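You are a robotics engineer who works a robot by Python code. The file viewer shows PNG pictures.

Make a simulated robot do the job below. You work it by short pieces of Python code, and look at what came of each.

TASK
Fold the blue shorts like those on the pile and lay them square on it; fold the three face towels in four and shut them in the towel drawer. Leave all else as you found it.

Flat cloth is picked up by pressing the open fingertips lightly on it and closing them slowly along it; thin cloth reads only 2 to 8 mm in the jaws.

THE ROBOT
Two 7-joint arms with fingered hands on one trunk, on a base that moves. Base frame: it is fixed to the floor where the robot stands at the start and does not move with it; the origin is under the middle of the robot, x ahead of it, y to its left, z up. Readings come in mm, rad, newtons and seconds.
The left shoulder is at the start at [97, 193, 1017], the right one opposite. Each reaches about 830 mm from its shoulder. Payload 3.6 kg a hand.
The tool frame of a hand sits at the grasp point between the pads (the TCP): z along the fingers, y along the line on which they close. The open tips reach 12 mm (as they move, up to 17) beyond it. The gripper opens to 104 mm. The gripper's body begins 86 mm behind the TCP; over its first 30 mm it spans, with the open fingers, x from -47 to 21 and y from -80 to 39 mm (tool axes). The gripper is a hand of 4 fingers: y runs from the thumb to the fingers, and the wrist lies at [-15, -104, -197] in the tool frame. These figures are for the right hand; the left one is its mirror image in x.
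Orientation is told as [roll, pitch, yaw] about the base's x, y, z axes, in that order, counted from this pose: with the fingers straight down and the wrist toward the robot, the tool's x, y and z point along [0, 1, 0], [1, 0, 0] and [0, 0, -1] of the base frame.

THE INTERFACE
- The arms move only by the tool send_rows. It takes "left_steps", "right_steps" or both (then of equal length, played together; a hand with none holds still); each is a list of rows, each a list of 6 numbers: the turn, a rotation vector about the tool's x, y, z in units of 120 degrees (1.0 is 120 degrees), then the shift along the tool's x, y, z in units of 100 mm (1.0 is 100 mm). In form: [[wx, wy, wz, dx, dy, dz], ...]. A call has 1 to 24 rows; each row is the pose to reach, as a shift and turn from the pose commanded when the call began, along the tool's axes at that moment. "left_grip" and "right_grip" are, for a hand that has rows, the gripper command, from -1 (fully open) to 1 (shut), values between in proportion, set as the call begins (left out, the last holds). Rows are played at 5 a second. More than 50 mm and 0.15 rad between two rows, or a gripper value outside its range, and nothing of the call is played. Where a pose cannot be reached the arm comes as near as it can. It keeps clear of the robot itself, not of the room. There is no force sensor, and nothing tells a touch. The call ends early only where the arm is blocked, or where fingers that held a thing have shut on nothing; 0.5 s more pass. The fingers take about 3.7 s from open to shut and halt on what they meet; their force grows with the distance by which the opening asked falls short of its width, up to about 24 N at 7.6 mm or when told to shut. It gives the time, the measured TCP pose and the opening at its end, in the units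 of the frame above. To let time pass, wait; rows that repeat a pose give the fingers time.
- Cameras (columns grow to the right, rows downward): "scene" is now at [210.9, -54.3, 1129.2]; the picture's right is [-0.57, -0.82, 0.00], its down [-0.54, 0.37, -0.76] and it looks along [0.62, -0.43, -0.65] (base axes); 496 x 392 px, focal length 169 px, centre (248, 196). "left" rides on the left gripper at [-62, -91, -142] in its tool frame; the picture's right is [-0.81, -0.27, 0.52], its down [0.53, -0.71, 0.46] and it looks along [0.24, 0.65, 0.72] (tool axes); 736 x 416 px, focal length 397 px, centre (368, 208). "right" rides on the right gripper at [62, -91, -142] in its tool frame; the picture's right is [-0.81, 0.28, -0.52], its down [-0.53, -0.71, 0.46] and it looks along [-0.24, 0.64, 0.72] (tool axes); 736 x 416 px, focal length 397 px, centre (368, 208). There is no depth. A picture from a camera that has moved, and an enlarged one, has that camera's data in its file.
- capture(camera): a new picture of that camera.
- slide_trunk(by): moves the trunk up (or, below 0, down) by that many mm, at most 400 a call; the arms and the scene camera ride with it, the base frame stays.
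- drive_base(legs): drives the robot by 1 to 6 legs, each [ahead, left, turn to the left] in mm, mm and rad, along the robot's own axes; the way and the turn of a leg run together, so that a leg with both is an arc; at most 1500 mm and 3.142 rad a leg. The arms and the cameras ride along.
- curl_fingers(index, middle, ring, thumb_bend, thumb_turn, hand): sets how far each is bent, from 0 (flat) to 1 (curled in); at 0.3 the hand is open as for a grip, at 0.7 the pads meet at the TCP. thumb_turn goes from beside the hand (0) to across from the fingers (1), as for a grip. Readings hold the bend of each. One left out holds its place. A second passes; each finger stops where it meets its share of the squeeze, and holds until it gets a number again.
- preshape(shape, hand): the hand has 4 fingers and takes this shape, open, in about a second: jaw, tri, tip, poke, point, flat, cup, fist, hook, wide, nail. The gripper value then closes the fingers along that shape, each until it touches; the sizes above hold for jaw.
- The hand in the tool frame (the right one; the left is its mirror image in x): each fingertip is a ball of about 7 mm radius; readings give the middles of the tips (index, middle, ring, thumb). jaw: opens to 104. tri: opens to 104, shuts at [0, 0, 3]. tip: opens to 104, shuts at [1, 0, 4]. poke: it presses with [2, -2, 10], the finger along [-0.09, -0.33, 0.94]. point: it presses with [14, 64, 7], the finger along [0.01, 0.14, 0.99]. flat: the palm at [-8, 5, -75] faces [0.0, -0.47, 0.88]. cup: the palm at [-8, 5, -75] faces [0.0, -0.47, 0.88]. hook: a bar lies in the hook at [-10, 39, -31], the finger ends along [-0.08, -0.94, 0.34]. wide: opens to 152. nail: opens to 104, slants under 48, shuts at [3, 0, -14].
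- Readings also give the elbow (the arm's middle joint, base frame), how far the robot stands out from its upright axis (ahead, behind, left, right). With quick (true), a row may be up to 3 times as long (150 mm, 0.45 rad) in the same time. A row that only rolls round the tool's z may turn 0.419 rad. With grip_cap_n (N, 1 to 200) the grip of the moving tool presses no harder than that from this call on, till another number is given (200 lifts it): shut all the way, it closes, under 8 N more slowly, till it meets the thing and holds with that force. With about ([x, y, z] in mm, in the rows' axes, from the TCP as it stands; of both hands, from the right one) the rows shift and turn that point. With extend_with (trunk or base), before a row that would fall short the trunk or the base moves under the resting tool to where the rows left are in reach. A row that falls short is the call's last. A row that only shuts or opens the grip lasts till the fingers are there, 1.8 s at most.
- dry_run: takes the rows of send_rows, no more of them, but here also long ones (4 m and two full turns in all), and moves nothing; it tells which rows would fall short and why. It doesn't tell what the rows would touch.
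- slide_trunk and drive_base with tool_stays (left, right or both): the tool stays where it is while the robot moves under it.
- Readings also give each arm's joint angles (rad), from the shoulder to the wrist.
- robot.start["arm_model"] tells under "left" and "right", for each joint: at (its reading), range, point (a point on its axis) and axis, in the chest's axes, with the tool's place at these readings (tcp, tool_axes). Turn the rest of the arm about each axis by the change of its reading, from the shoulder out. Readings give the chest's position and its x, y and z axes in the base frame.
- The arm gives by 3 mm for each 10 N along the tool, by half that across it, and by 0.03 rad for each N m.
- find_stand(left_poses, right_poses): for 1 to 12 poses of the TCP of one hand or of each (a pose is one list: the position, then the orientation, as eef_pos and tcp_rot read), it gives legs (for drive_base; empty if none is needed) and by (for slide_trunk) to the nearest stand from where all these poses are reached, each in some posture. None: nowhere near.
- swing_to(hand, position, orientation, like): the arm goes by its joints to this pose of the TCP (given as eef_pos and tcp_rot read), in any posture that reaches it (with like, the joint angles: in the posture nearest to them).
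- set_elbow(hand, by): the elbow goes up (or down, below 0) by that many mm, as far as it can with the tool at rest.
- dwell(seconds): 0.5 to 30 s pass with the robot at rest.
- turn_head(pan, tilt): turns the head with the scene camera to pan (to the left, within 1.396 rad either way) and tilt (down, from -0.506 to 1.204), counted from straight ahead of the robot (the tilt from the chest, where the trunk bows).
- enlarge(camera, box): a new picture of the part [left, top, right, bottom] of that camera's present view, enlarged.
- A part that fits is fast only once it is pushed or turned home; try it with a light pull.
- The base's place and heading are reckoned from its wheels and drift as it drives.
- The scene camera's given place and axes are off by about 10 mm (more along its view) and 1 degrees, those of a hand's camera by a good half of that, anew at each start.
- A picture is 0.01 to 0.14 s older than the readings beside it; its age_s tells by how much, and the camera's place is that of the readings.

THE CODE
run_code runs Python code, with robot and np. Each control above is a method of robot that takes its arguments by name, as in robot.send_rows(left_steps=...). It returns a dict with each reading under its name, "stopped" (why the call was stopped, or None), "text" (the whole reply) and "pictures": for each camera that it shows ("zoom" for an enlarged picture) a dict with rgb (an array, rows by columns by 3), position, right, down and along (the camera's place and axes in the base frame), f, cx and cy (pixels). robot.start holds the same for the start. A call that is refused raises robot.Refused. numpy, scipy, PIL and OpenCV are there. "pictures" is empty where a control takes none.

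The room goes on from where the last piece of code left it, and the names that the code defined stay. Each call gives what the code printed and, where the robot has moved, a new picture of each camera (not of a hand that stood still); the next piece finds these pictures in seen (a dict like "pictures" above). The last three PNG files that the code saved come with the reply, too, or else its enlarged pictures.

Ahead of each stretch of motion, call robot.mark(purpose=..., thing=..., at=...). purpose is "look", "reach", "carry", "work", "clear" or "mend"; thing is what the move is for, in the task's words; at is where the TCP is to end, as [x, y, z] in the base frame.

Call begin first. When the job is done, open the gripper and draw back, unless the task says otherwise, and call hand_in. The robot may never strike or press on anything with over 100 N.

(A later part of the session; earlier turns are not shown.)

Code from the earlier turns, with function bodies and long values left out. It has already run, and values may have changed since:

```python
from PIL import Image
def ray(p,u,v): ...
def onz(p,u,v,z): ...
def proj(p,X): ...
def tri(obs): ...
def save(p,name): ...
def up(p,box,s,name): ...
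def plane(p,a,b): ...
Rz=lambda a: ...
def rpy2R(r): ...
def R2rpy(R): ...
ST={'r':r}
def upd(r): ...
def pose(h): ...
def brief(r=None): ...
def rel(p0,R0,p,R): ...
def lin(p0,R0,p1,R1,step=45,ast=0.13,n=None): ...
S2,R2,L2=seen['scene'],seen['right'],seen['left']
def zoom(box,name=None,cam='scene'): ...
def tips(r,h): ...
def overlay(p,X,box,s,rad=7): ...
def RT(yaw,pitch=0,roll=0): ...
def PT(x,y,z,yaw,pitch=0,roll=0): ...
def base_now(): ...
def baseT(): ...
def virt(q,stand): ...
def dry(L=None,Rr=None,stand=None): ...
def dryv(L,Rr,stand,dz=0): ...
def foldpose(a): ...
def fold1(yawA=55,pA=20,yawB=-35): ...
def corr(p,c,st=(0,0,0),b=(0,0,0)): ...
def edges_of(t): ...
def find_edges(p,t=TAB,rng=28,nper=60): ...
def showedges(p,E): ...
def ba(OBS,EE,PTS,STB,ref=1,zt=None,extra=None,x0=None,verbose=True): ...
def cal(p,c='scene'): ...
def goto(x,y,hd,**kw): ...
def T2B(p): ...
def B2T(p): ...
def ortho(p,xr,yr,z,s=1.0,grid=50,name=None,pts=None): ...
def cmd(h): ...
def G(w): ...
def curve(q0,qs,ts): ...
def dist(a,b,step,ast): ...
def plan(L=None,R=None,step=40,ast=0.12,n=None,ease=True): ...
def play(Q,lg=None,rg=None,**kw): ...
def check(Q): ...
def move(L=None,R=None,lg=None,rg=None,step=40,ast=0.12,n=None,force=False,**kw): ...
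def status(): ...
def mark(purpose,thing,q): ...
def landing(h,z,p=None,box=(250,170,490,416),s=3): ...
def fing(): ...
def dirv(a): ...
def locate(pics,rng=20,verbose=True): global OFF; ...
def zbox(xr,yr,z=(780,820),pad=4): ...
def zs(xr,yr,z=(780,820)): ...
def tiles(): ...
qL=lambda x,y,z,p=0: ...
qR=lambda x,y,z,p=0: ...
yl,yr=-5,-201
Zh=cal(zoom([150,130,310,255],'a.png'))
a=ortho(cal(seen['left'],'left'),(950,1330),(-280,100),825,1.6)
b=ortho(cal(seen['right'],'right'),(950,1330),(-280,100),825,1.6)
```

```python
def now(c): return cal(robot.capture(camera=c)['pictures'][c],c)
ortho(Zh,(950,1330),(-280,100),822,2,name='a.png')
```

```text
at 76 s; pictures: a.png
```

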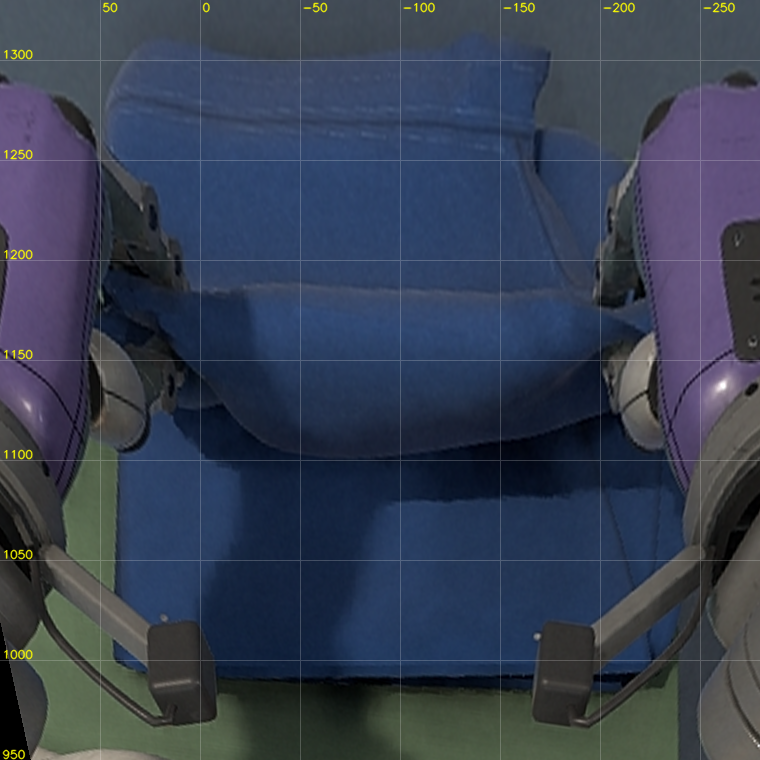

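```python
mark('carry','the blue shorts',qR(1040,yr+3,832))
move(L=[qL(1062,yl+2,862,35),qL(1040,yl+3,836,33)],R=[qR(1062,yr+2,862,35),qR(1040,yr+3,836,33)],step=12,ast=0.06)
Zh=cal(zoom([150,135,310,260],'a.png'))
ortho(Zh,(950,1330),(-280,100),822,2,name='b.png')
```

```text
left: T[1040.4   -1.3  836.8] err[0.4 0.7 0.8] w=1.3 tipz[838.7 838.1 836.8 830.3] elbow[700.8 296.2 935. ]
right: T[1040.1 -197.1  836.6] err[0.1 0.9 0.6] w=0.0 tipz[837.8 835.6 834.6 829.9] elbow[ 735.5 -510.8  927. ]
at 78 s; pictures: scene, right, left, a.png, b.png
```

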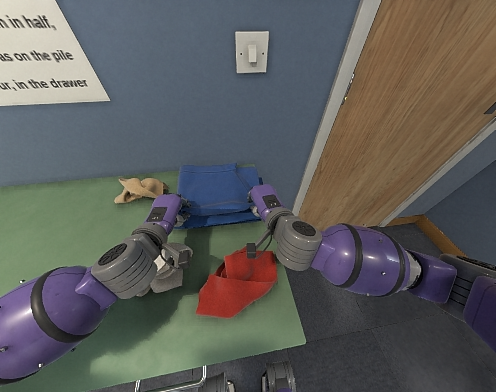

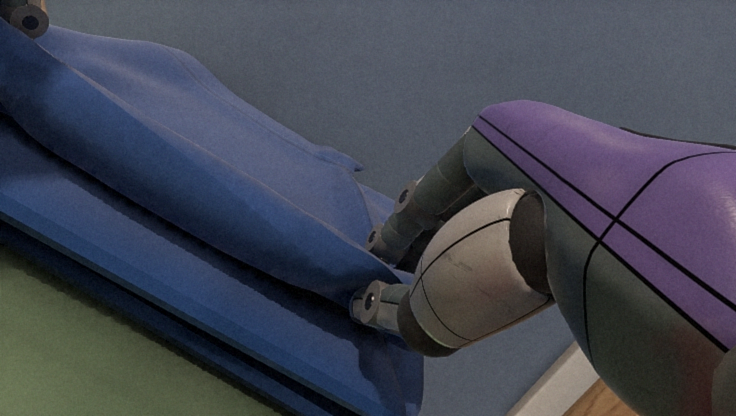

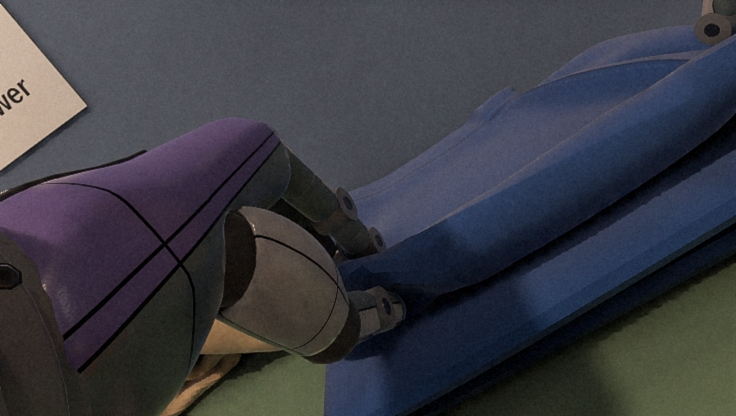

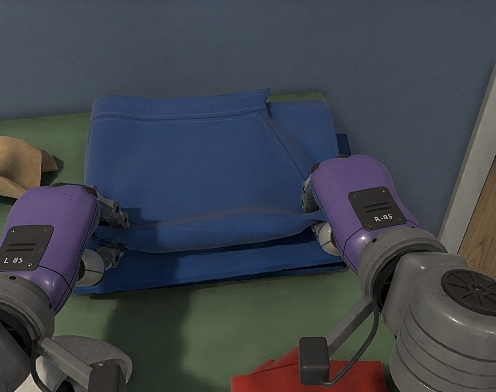

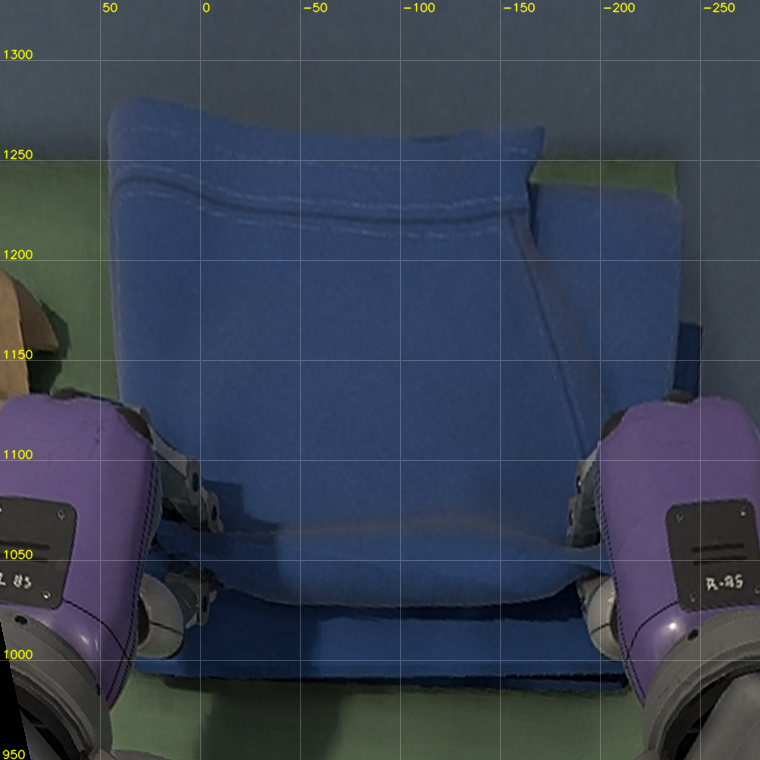

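```python
mark('carry','the blue shorts',qR(1029,yr+4,834))
move(L=[qL(1029,yl+4,834,33)],R=[qR(1029,yr+4,834,33)],n=3)
mark('clear','the blue shorts',qR(900,yr-60,960))
move(L=[qL(1027,yl+4,842,33)],R=[qR(1027,yr+4,842,33)],lg=G(50),rg=G(50),n=8)
move(L=[qL(1000,yl+8,868,30),qL(950,yl+70,930,18),qL(930,yl+200,965,5)],R=[qR(1000,yr,868,30),qR(950,yr-40,930,18),qR(930,yr-130,965,5)],step=30)
Zh=cal(zoom([155,140,295,250],'a.png'))
ortho(Zh,(950,1330),(-280,100),822,2,name='b.png')
```

```text
left: T[1029.8   -0.5  834.9] err[0.8 0.5 0.9] w=1.3 tipz[836.8 836.2 834.9 828.4] elbow[693.5 298.9 935. ]
right: T[1029.4 -195.9  835.2] err[0.4 1.1 1.2] w=0.0 tipz[836.4 834.2 833.2 828.5] elbow[ 730.4 -511.5  924. ]
left: T[1027.3   -0.3  842. ] err[0.3 0.7 0. ] w=50.5 tipz[856.6 855.4 857.9 821.5] elbow[694.1 300.2 937. ]
right: T[1027.  -195.6  842.6] err[-0.   1.4  0.6] w=50.2 tipz[857.2 856.7 859.4 822.2] elbow[ 731.7 -512.1  925. ]
NOT MOVED: left hand would fall short: row 3, 4, 5, 6, 7, 8, 9, 10, 11 (row 3: joint 4 at its end (1 is at the shoulder); short by 14.0 mm and 0.017 rad; another posture of the arm reaches the last pose | right hand would fall short: row 3, 4, 5, 6, 7, 8, 9, 10, 11 (row 3: joint 4 at its end (1 is at the shoulder); short by 6.0 mm and 0.017 rad; the last pose is in reach with the trunk moved by 100.0 mm
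at 81 s; pictures: scene, right, left, a.png, b.png
```

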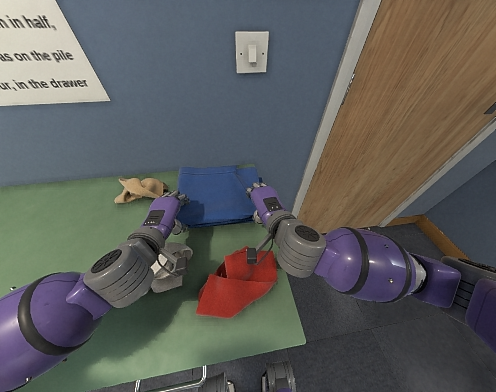

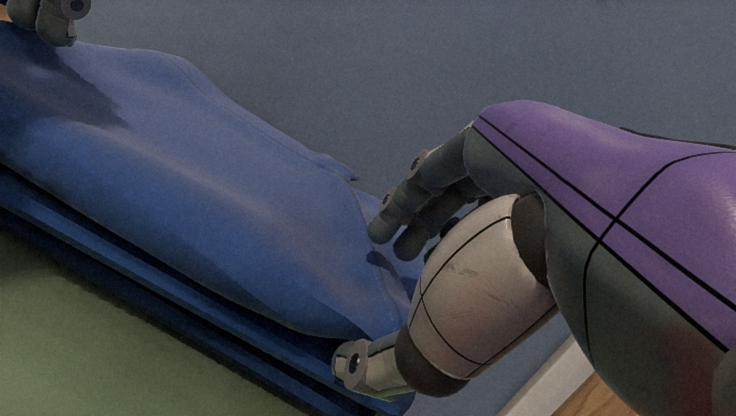

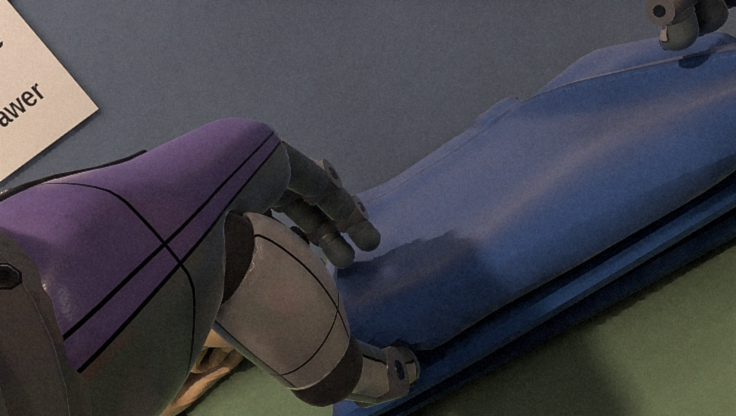

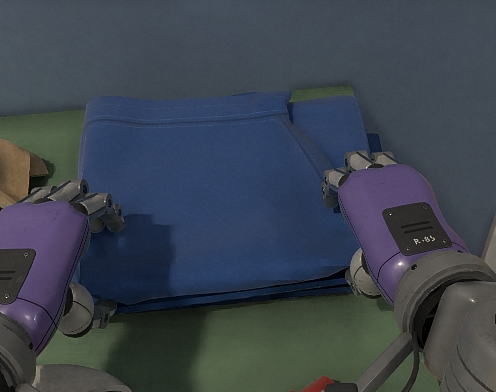

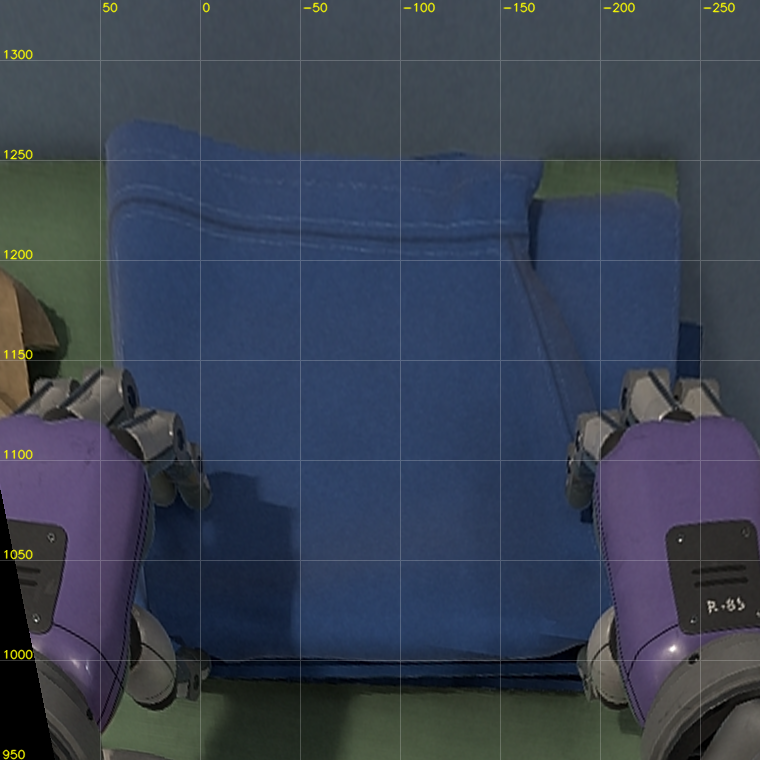

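```python
mark('clear','the blue shorts',qR(970,yr-130,965))
move(L=[qL(1010,yl+8,860,26),qL(995,yl+60,920,10),qL(980,yl+260,965,0)],R=[qR(1010,yr,860,26),qR(995,yr-40,920,10),qR(960,yr-170,965,0)],step=30)
Zh=cal(zoom([155,140,295,250],'a.png'))
ortho(Zh,(950,1330),(-280,100),820,2,name='b.png')
```

```text
left: T[980.2 255.4 965.2] err[0.2 0.4 0.2] w=50.5 tipz[961.9 960.5 963.5 961.9] elbow[ 603.1  383.  1166. ]
right: T[ 960.1 -370.1  966.2] err[0.1 0.9 1.2] w=50.1 tipz[963.1 962.1 964.5 963.1] elbow[ 667.7 -617.8 1098. ]
at 84 s; pictures: scene, right, left, a.png, b.png
```

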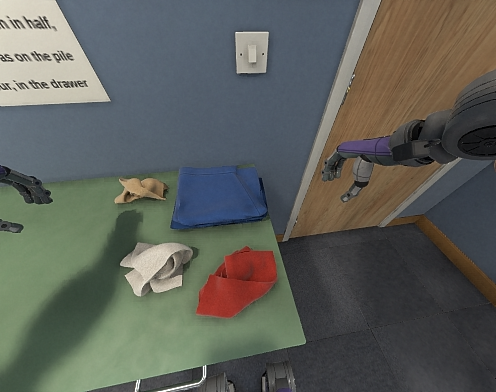

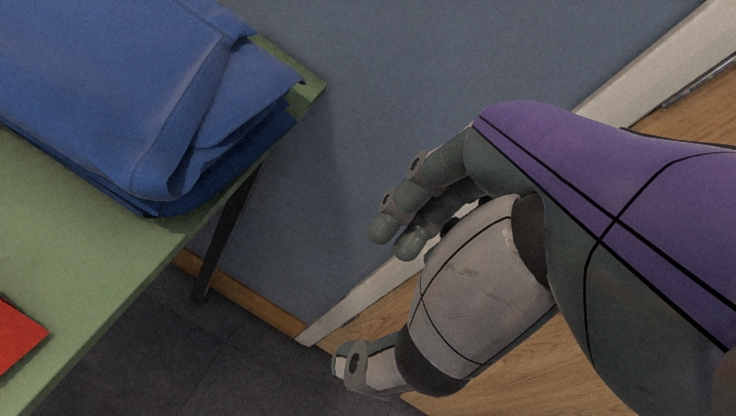

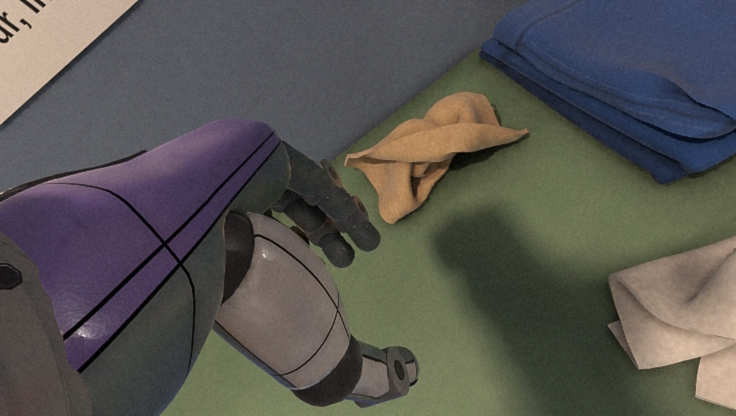

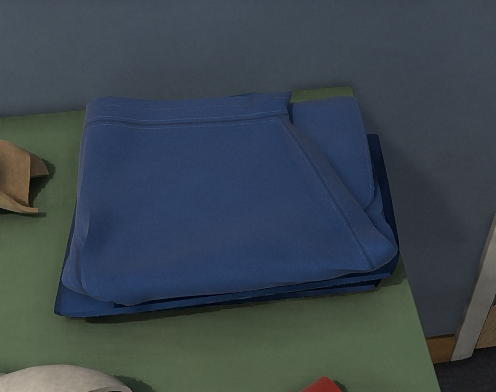

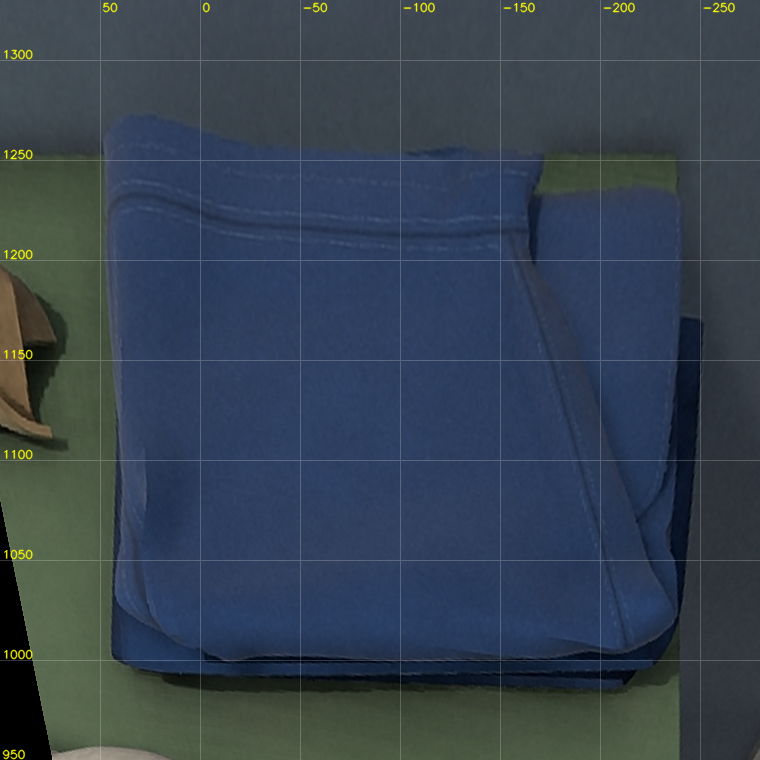

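```python
a=zoom([60,10,350,240],cam='right'); b=zoom([460,0,736,200],cam='left'); save(np.hstack([a['rgb'],b['rgb']]),'a.png')
Zr=cal(zoom([185,240,290,325])); Zw=cal(zoom([110,232,200,303])); Zt=cal(zoom([100,160,183,225]))
save(np.hstack([Zw['rgb'],Zr['rgb'],Zt['rgb']]),'b.png')
Ltan=cal(zoom([330,80,540,235],'c.png',cam='left'),'left')
```

```text
at 84 s; pictures: a.png, b.png, c.png
```

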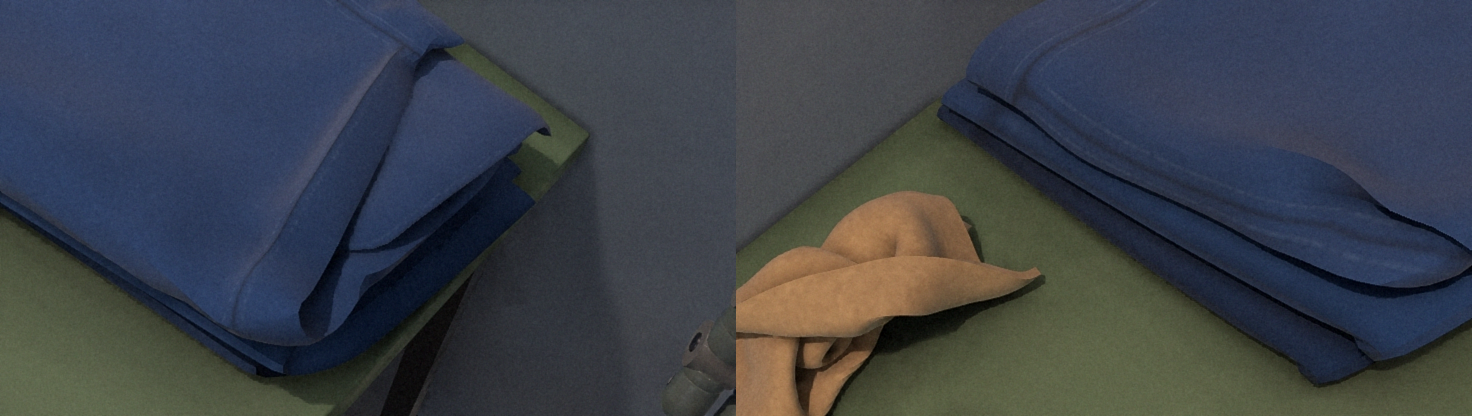

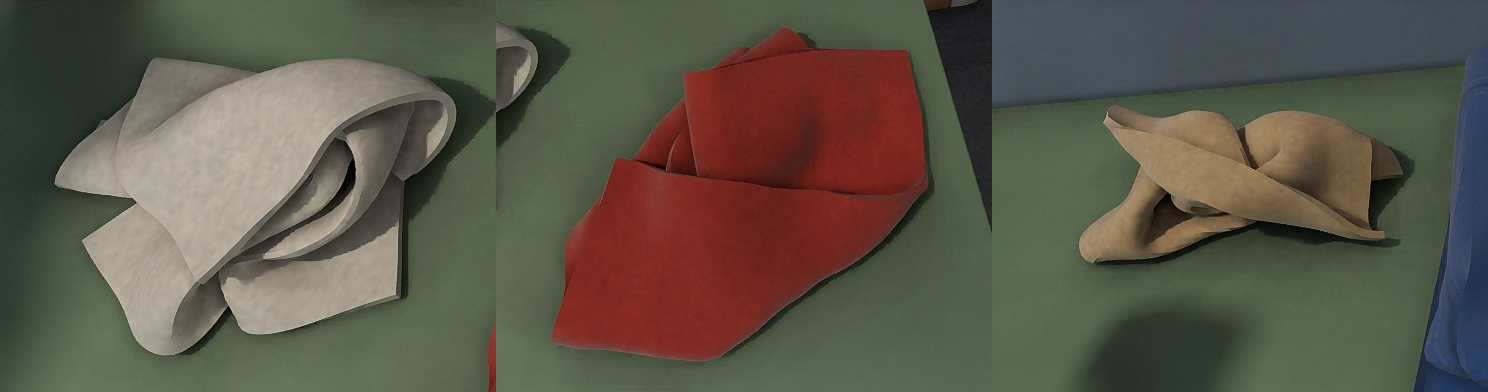

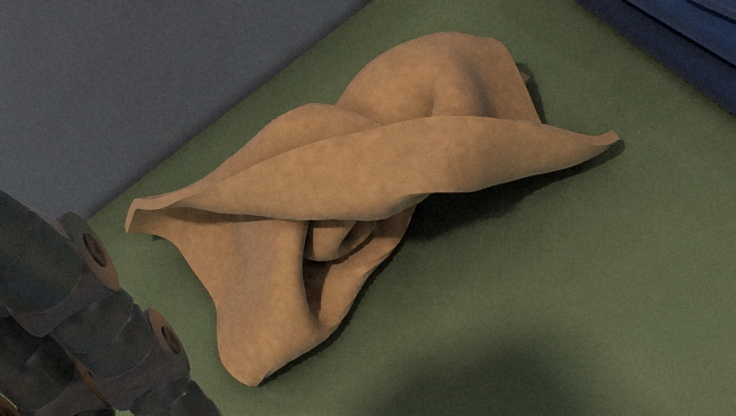

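```python
ortho([Zw],(820,1020),(-60,190),795,3.2,grid=20,name='a.png')
ortho([Zr],(750,960),(-260,0),800,3.2,grid=20,name='b.png')
a=np.array(Image.fromarray(R2['rgb']).crop((130,45,320,215)).resize((760,680),Image.BICUBIC)); b=np.array(Image.fromarray(R2['rgb']).crop((240,180,430,350)).resize((760,680),Image.BICUBIC))
save(np.hstack([a,b]),'c.png')
```

```text
at 84 s; pictures: a.png, b.png, c.png
```

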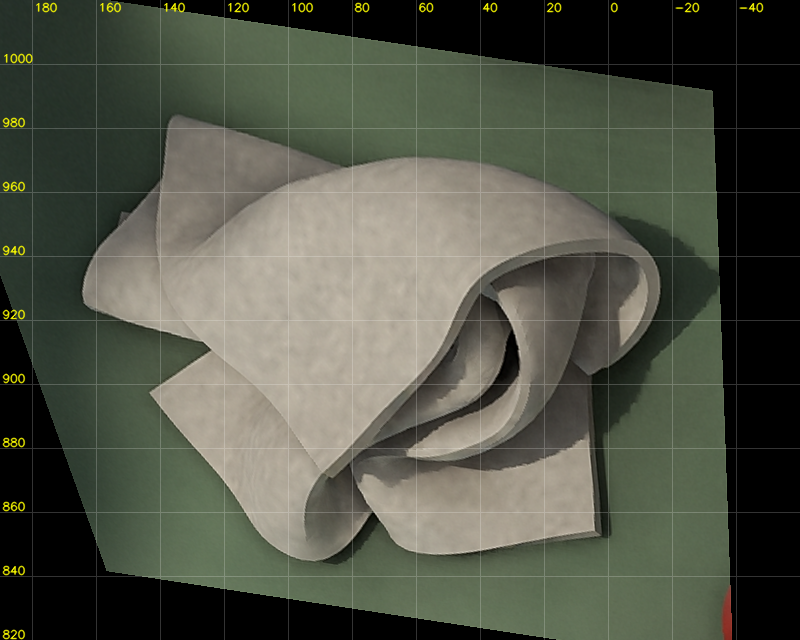

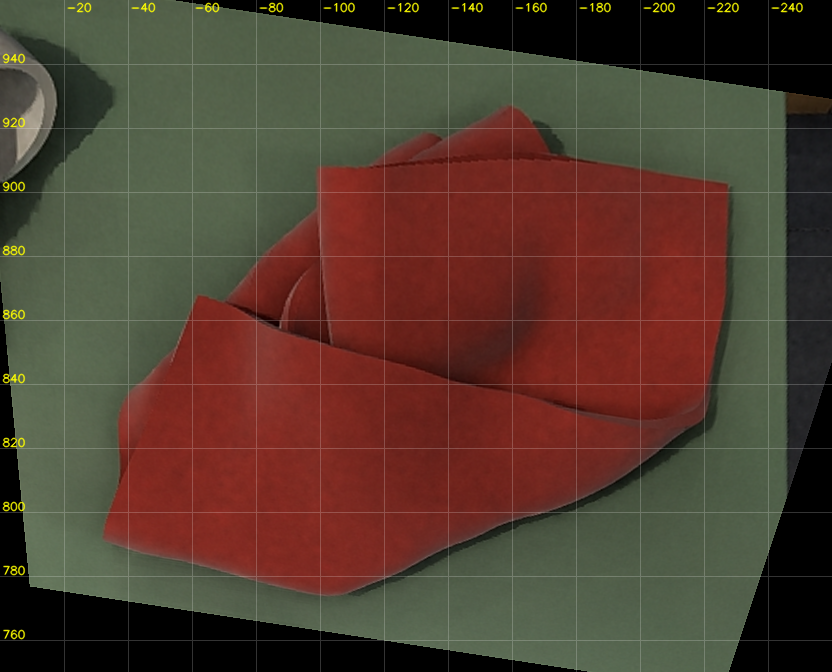

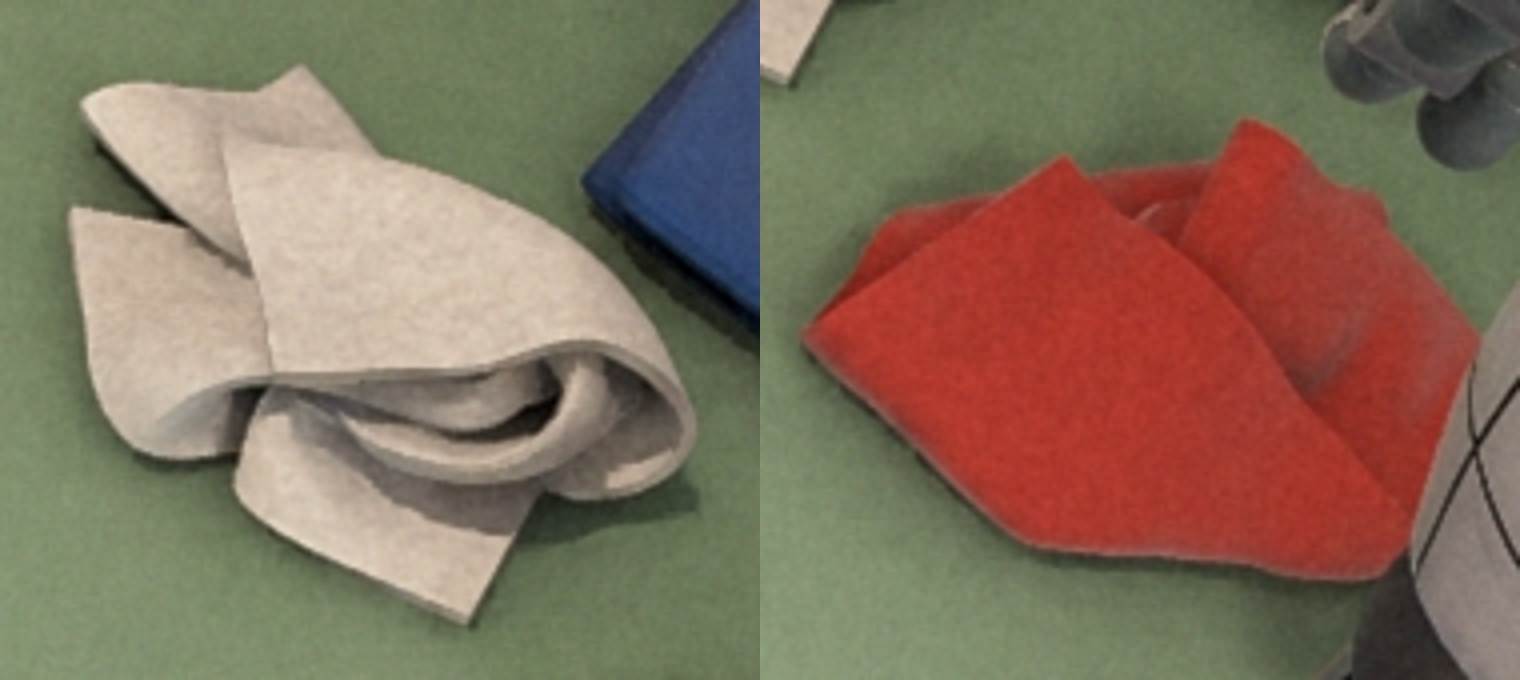

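```python
q=PT(894,-216,850,-52)
mark('reach','the red face towel',q)
move(L=[PT(930,0,925,-30),PT(897,-190,880,-50),q],R=[qR(955,-400,965),qR(940,-480,965),qR(930,-500,965)],lg=G(36),step=40)
Lr=now('left'); Zr2=cal(zoom([185,240,300,330],'b.png'))
save(landing('left',781,p=ST['r']['pictures']['left'],box=(250,130,640,416),s=2),'a.png')
```

```text
left: T[ 893.6 -215.6  849.8] err[-0.4  0.4 -0.2] w=36.6 tipz[846.3 846.4 849.9 846.5] elbow[842.3 144.1 943. ]
right: T[ 930.  -499.   965.7] err[-0.   1.   0.7] w=50.1 tipz[962.6 961.6 964.  962.6] elbow[ 554.1 -610.6 1217. ]
Traceback (most recent call last):
  File "code56", line 5, in <module>
    save(landing('left',781,p=ST['r']['pictures']['left'],box=(250,130,640,416),s=2),'a.png')
                              ~~~~~~~~~~~~~~~~~~~^^^^^^^^
KeyError: 'left'
at 88 s; pictures: scene, right, left, b.png
```

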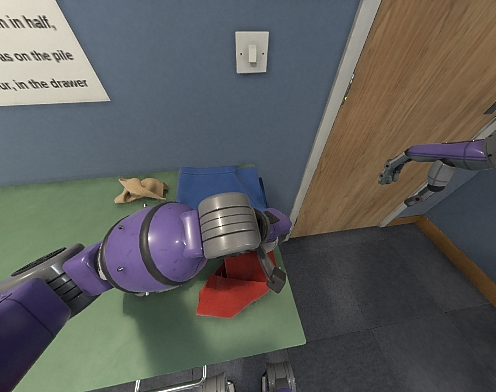

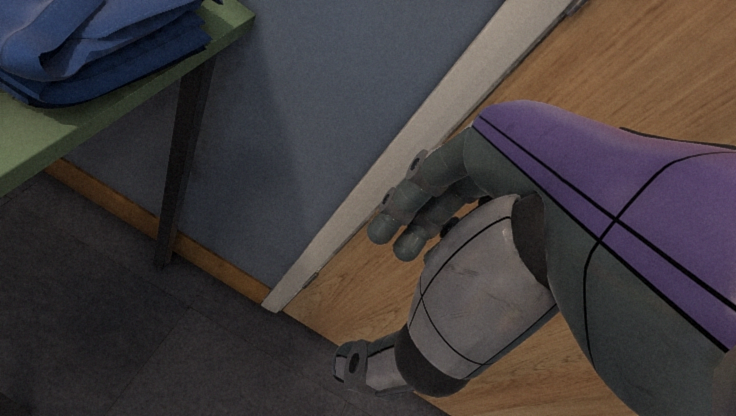

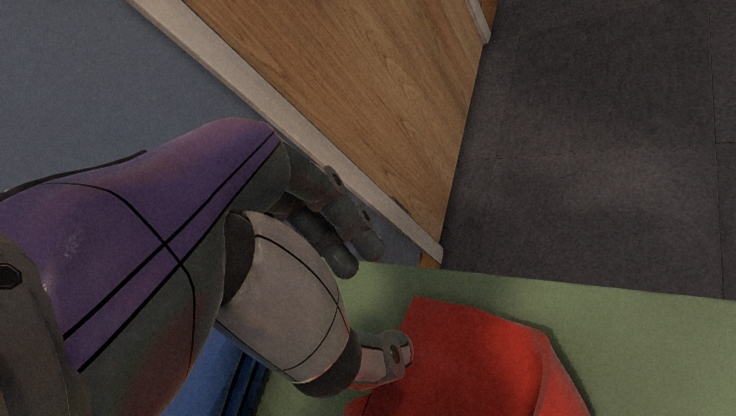

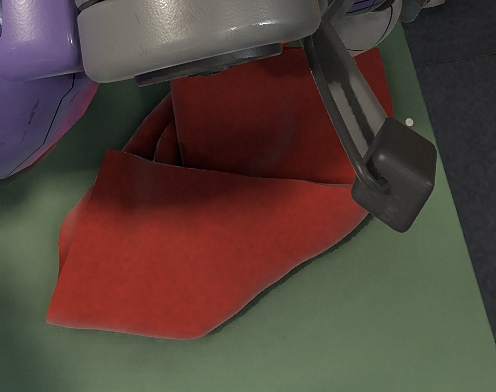

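```python
def raw(c): return robot.capture(camera=c)['pictures'][c]
def land(h,z,box=(300,200,560,416),s=3): return landing(h,z,p=raw(h),box=box,s=s)
def triT(obs):
    X,e=tri(obs); return B2T(X),e
save(land('left',781),'a.png')
print(triT([(Lr,413,296),(Zr,908-496,50)]), B2T(onz(Lr,413,296,782)),B2T(onz(Zr,412,50,782)))
```

```text
(array([ 907., -231.,  789.]), [0.2, 0.2]) [ 911.  -232.7  782. ] [ 909.8 -232.3  782. ]
at 88 s; pictures: a.png
```

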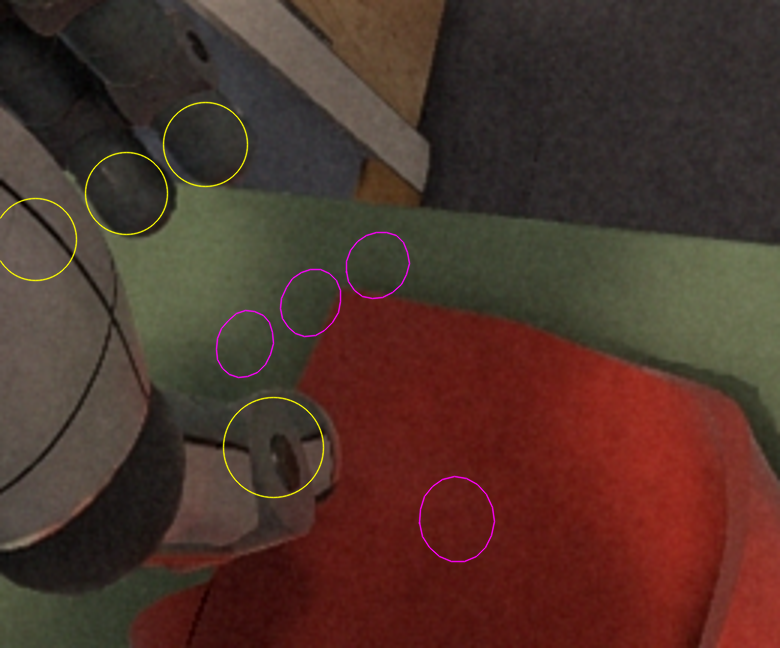

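```python
def mv(h,qs,g=None,**kw):
    return move(L=qs,lg=g,**kw) if h=='left' else move(R=qs,rg=g,**kw)
def close_on(h,x,y,z,yaw,pitch,w,fixed,roll=0,dz=0.5):
    s={'thumb':-1,'fingers':1,None:0}[fixed]; e=np.array([x,y])+s*(w/2-1)*dirv(yaw)
    n=max(2,int(round(w/5.8))); q=[PT(*e,z+dz,yaw,pitch,roll)]
    Q=plan(L=q,n=n) if h=='left' else plan(R=q,n=n); Q[h]+=[Q[h][-1]]*2
    play(Q,**{h[0]+'g':1}); return e
mark('reach','the red face towel',PT(896,-218.5,789.5,-52))
mv('left',[PT(896,-218.5,805,-52,-2),PT(896,-218.5,789.5,-52,-2)],step=12)
a=raw('left')
e=close_on('left',896,-218.5,789.5,-52,-2,36,'thumb'); fing()
b=zoom([300,200,520,400],cam='left'); save(np.hstack([a['rgb'],b['rgb']]),'a.png')
```

```text
left: T[ 895.8 -218.7  793.9] err[-0.2 -0.2  4.4] w=36.8 tipz[789.6 789.7 793.3 792.7] elbow[824.6 146.4 923. ]
right: T[ 929.6 -498.9  965.7] err[-0.4  1.1  0.7] w=50.1 tipz[962.6 961.6 964.  962.6] elbow[ 554.1 -610.6 1217. ]
left: T[ 885.2 -204.9  794.2] err[-0.3  0.2  4.2] w=0.0 tipz[791.9 787.5 791.8 791.7] elbow[817.8 159.9 921. ]
right: T[ 929.6 -498.7  965.8] err[-0.4  1.3  0.8] w=50.1 tipz[962.7 961.7 964.1 962.7] elbow[ 554.1 -610.6 1217. ]
L [[-7.7, -3.9, 2.4], [11.0, 5.1, 6.5], [27.4, 0.4, 2.4], [0.1, -7.2, 2.8]] [0.72, 0.69, 0.72, 0.7, 1.0] [0.002, 0.035, -1.243]
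R [[6.2, 31.9, 3.6], [-10.7, 32.3, 3.4], [-28.5, 33.3, -0.3], [-0.1, -33.0, 3.0]] [0.5, 0.5, 0.51, 0.51, 1.0] [0.071, -0.002, -0.232]
at 92 s; pictures: scene, left, a.png
```

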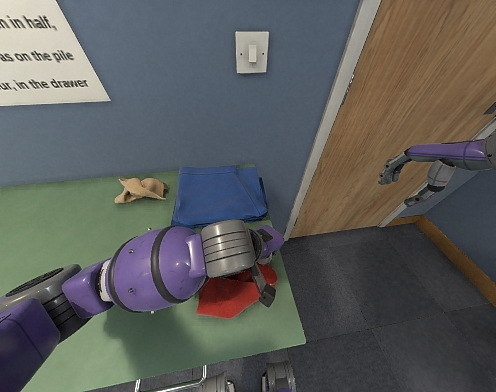

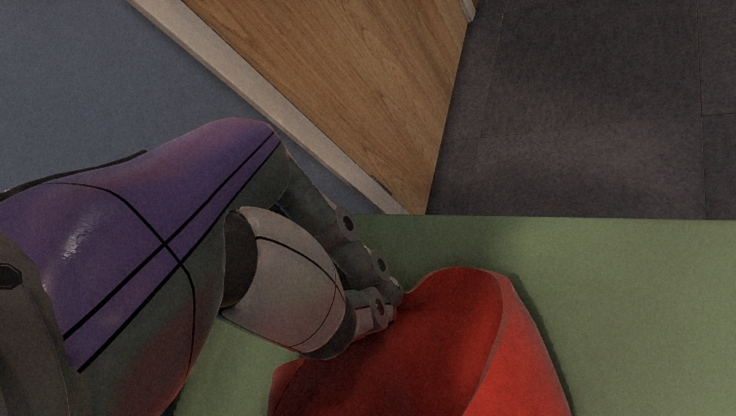

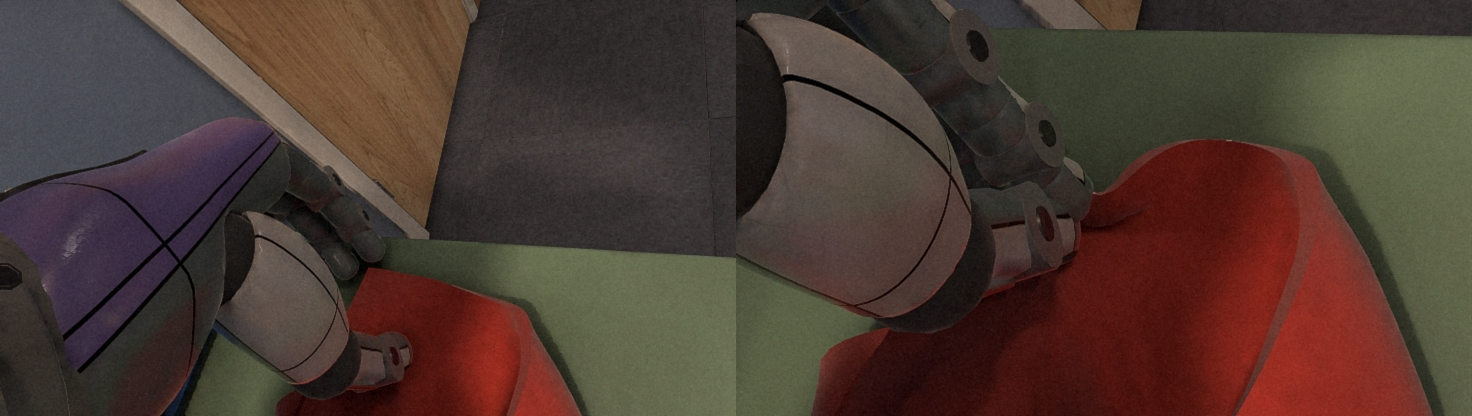

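```python
mark('work','the red face towel',PT(870,-170,880,-45))
mv('left',[PT(883,-200,815,-52,0),PT(872,-175,880,-45,5)],step=15); fing()
b=zoom([300,200,520,400],'a.png',cam='left')
```

```text
left: T[ 871.1 -174.8  880.5] err[-0.9  0.2  0.5] w=0.0 tipz[877.  876.4 878.1 879. ] elbow[825.8 179.6 939. ]
right: T[ 929.9 -499.1  965.6] err[-0.1  0.9  0.6] w=50.1 tipz[962.4 961.4 963.9 962.6] elbow[ 554.1 -610.6 1217. ]
L [[-6.5, -1.4, 3.4], [11.1, 3.7, 4.4], [27.4, 0.4, 2.4], [2.9, -2.6, 1.3]] [0.71, 0.71, 0.72, 0.73, 1.0] [-0.002, -0.089, -1.119]
R [[6.2, 31.9, 3.6], [-10.7, 32.3, 3.4], [-28.5, 33.3, -0.3], [-0.1, -33.0, 3.0]] [0.5, 0.5, 0.51, 0.51, 1.0] [0.071, 0.0, -0.232]
at 94 s; pictures: scene, left, a.png
```

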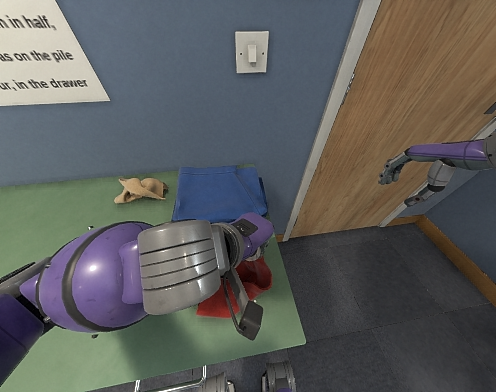

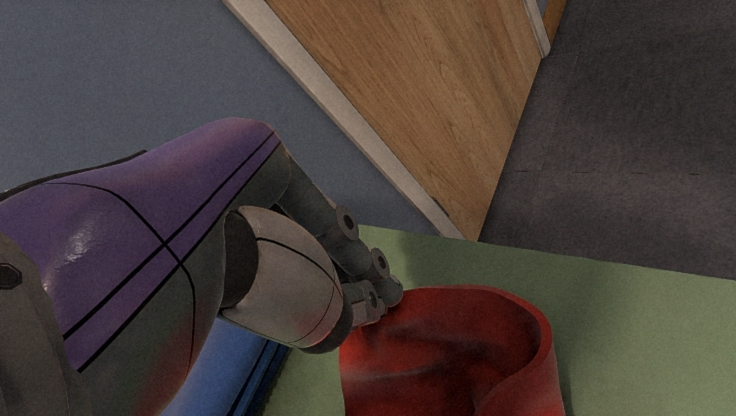

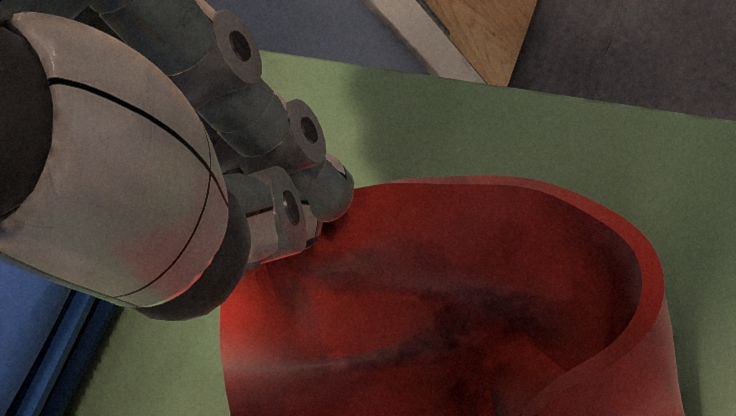

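```python
mark('work','the red face towel',PT(890,-100,1215,-25,25))
mv('left',[PT(865,-140,1000,-40,10),PT(890,-100,1215,-25,25)],step=25); fing()
Zh=cal(zoom([130,30,390,330],'a.png'))
```

```text
NOT MOVED: left hand would fall short: row 2, 3, 4, 5, 6, 7, 8, 9, 10, 11, 12, 13, 14, 15 (row 2: joint 4 at its end (1 is at the shoulder); short by 17.0 mm and 0.017 rad; the last pose is in reach with the trunk moved by -200.0 mm
L [[-6.5, -1.4, 3.4], [11.1, 3.7, 4.4], [27.4, 0.4, 2.4], [2.9, -2.6, 1.3]] [0.71, 0.71, 0.72, 0.73, 1.0] [-0.002, -0.089, -1.119]
R [[6.2, 31.9, 3.6], [-10.7, 32.3, 3.4], [-28.5, 33.3, -0.3], [-0.1, -33.0, 3.0]] [0.5, 0.5, 0.51, 0.51, 1.0] [0.071, 0.0, -0.232]
at 94 s; pictures: scene, a.png
```

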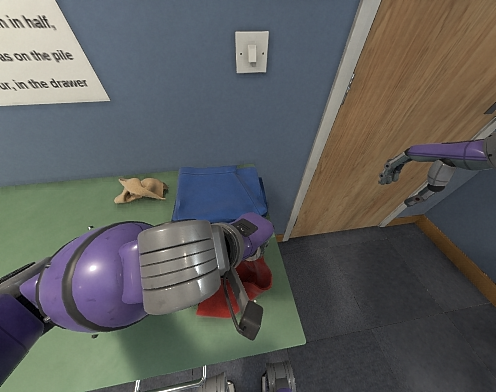

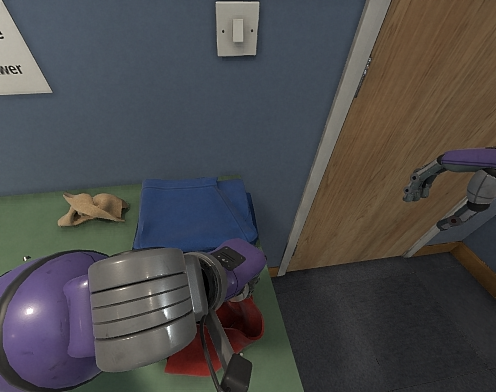

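```python
def wd(h,q,stand=None):
    r=ST['r']; q=virt(q,stand) if stand else q
    sh=np.array(r['chest position'])+np.array(r['chest axes']).T@np.array([20,192.6 if h=='left' else -192.6,0])
    return float(np.linalg.norm(q[0]+q[1]@np.array([15 if h=='left' else -15,-104,-197])-sh))
print(wd('left',pose('left')))
print(dryv([PT(865,-140,1000,-40,10),PT(880,-100,1215,-25,25)],None,(380,-108,0)))
mark('work','the red face towel',PT(880,-100,1215,-25,25))
goto(380,-108,0,tool_stays='left'); status()
mv('left',[PT(865,-140,1000,-40,10),PT(880,-100,1215,-25,25)],step=25); fing()
Zh=cal(zoom([130,30,390,330],'a.png'))
```

```text
252.9234989773375
every row is in reach
drive None (array([ 387.3, -112.4]), np.float64(-0.06143620611372481))
left: T[ 876.  -177.1  880. ] err[0. 0. 0.] w=0.0 tipz[876.5 875.9 877.6 878.5] elbow[712.9 178.7 973. ]
right: T[ 787.3 -490.9  965.6] err[0. 0. 0.] w=50.1 tipz[962.4 961.4 963.9 962.6] elbow[ 411.7 -602.7 1217. ]
left: T[ 879.4 -100.  1215.8] err[-0.6 -0.   0.8] w=0.0 tipz[1213.2 1213.3 1216.3 1215.3] elbow[ 753.6  189.6 1144. ]
right: T[ 786.9 -490.8  965.5] err[0. 0. 0.] w=50.1 tipz[962.3 961.3 963.8 962.5] elbow[ 411.7 -602.7 1217. ]
L [[-6.8, -0.1, 2.8], [12.4, 4.0, 4.7], [28.4, 3.5, 1.2], [3.7, -2.0, -0.4]] [0.71, 0.7, 0.71, 0.72, 1.0] [0.004, -0.436, -0.773]
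R [[6.2, 31.9, 3.6], [-10.7, 32.3, 3.4], [-28.5, 33.3, -0.3], [-0.1, -33.0, 3.0]] [0.5, 0.5, 0.51, 0.51, 1.0] [0.071, 0.0, -0.232]
at 101 s; pictures: scene, right, left, a.png
```

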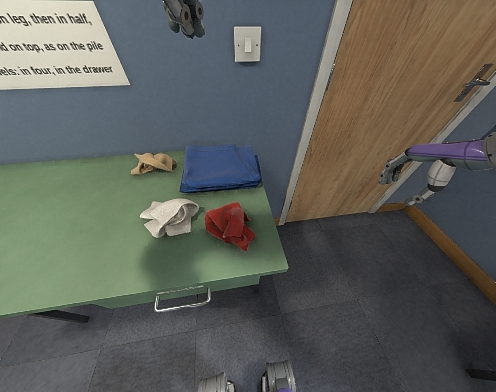

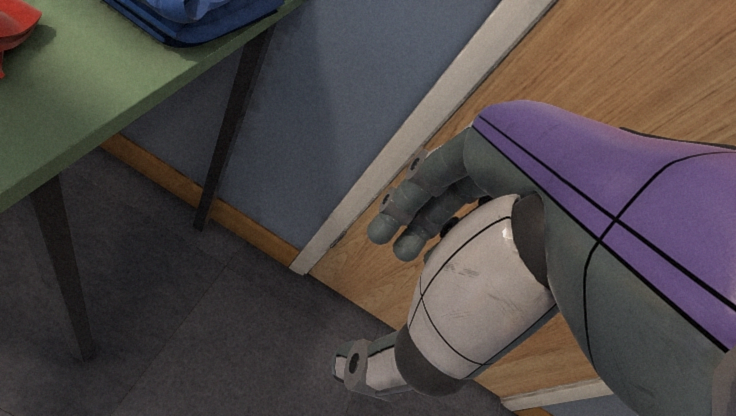

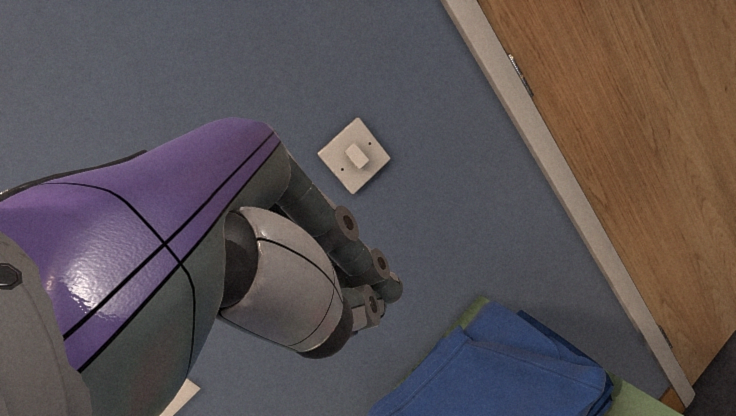

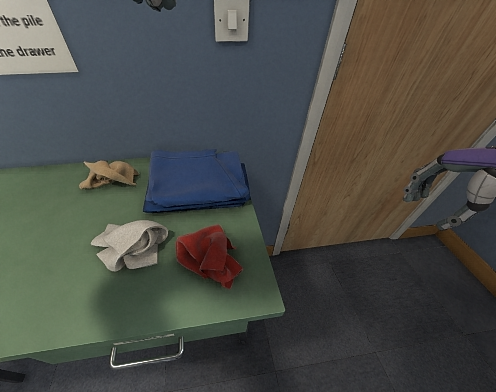

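```python
S11=tiles(); locate(S11)
Zr=cal(zoom([192,192,272,258],'a.png'))
ortho([Zr],(770,990),(-250,0),800,3.2,grid=20,name='b.png')
zoom([0,0,130,110],'c.png',cam='right')
```

```text
locate [-4.5  2.1  0. ] {'back': 34, 'right': 64, 'front': 51} med 0.76
locate [-0.7 -0.4 -0.1] {'back': 19, 'right': 62, 'front': 50} med 0.72
at 101 s; pictures: a.png, b.png, c.png
```

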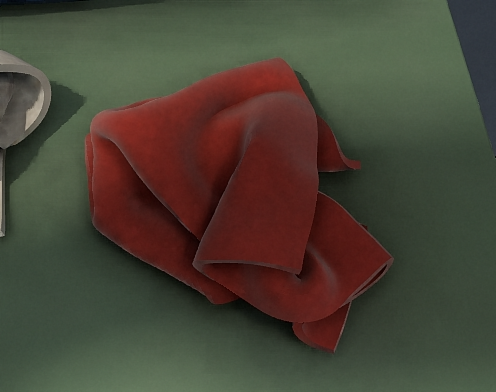

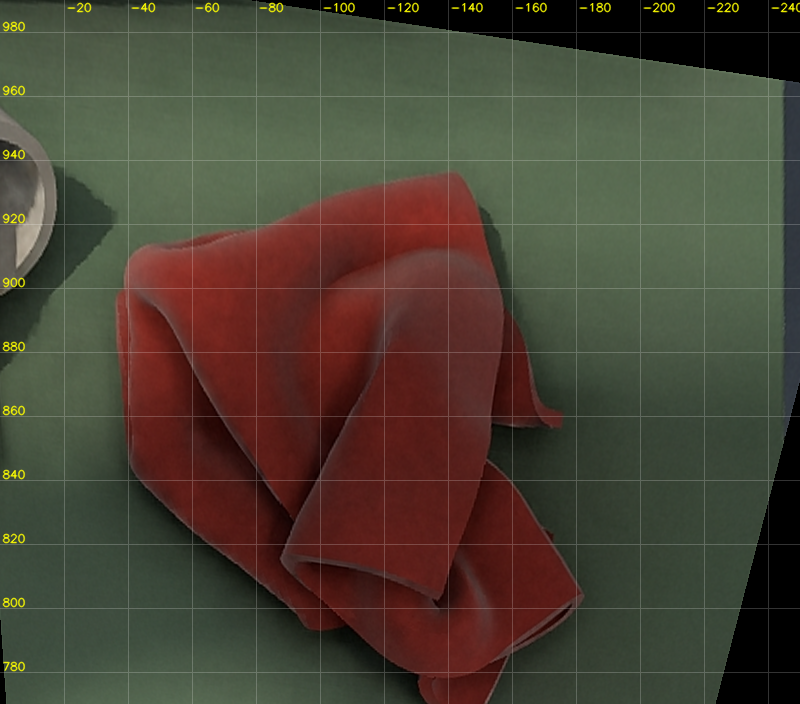

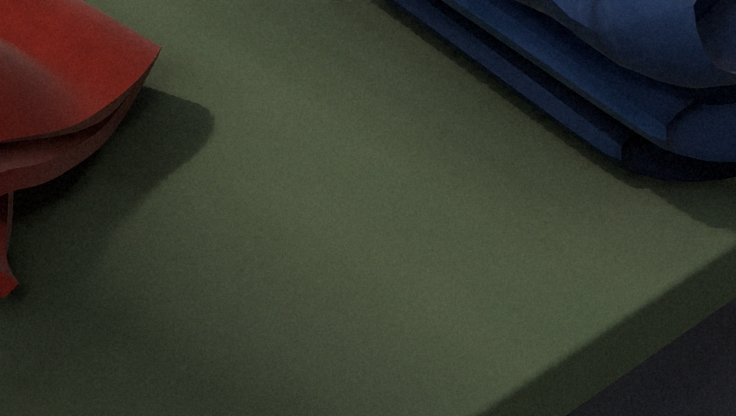

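```python
Rz_=cal(zoom([0,0,130,110],cam='right'),'right')
for n,uv in dict(top=(283,58),kink=(360,167),fold=(393,262),tip=(334,351),c=(301,274),d=(193,265)).items():
    print(n,triT([(Rz_,160,48),(Zr,*uv)]),triT([(Rz_,10,295),(Zr,*uv)]))
```

```text
top (array([ 937. , -144.7,  798.4]), [0.2, 0.2]) (array([ 902.4, -152.3,  788.4]), [33.8, 33.8])
kink (array([ 879.9, -178.2,  821.3]), [30.6, 30.6]) (array([ 865.6, -176.8,  787.8]), [0.1, 0.1])
fold (array([ 841.4, -191.9,  836.2]), [53.0, 53.0]) (array([ 836.6, -186. ,  788.4]), [25.1, 25.1])
tip (array([ 829.4, -171.7,  823.5]), [74.3, 74.3]) (array([ 833.1, -157.8,  752.9]), [46.0, 46.0])
c (array([ 868.2, -153.2,  796. ]), [58.0, 58.0]) (array([ 866.6, -141.9,  733.5]), [25.7, 25.7])
d (array([916.6, -95.6, 734.6]), [59.0, 59.0]) (array([918.6, -76.3, 653.4]), [19.4, 19.4])
at 101 s; pictures: 217_zoom.png
```

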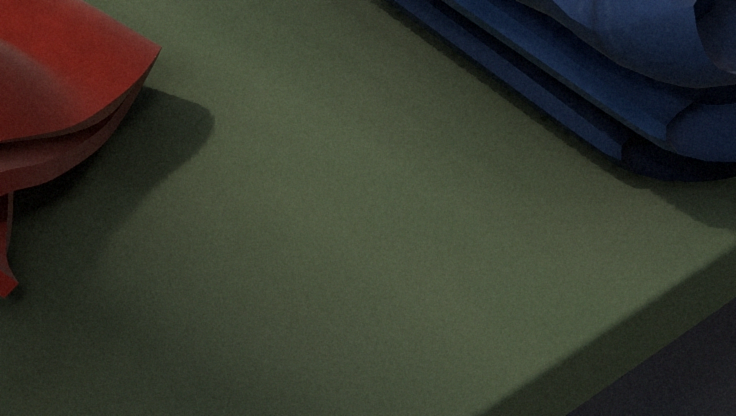

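```python
q=PT(823,-123,880,-55)
mark('mend','the red face towel',q)
mv('left',[PT(860,-110,1020,-45,8),q],g=G(60),step=45,ast=0.13)
Lr=now('left'); Lz=cal(zoom([300,190,600,416],'a.png',cam='left'),'left')
```

```text
left: T[ 822.  -123.3  880.3] err[-1.  -0.3  0.3] w=59.8 tipz[876.6 876.8 880.1 877.8] elbow[683.9 224.7 972. ]
right: T[ 780.1 -488.7  965.7] err[0. 0. 0.] w=50.1 tipz[962.6 961.6 964.  962.6] elbow[ 403.7 -600.  1217. ]
at 103 s; pictures: scene, left, a.png
```

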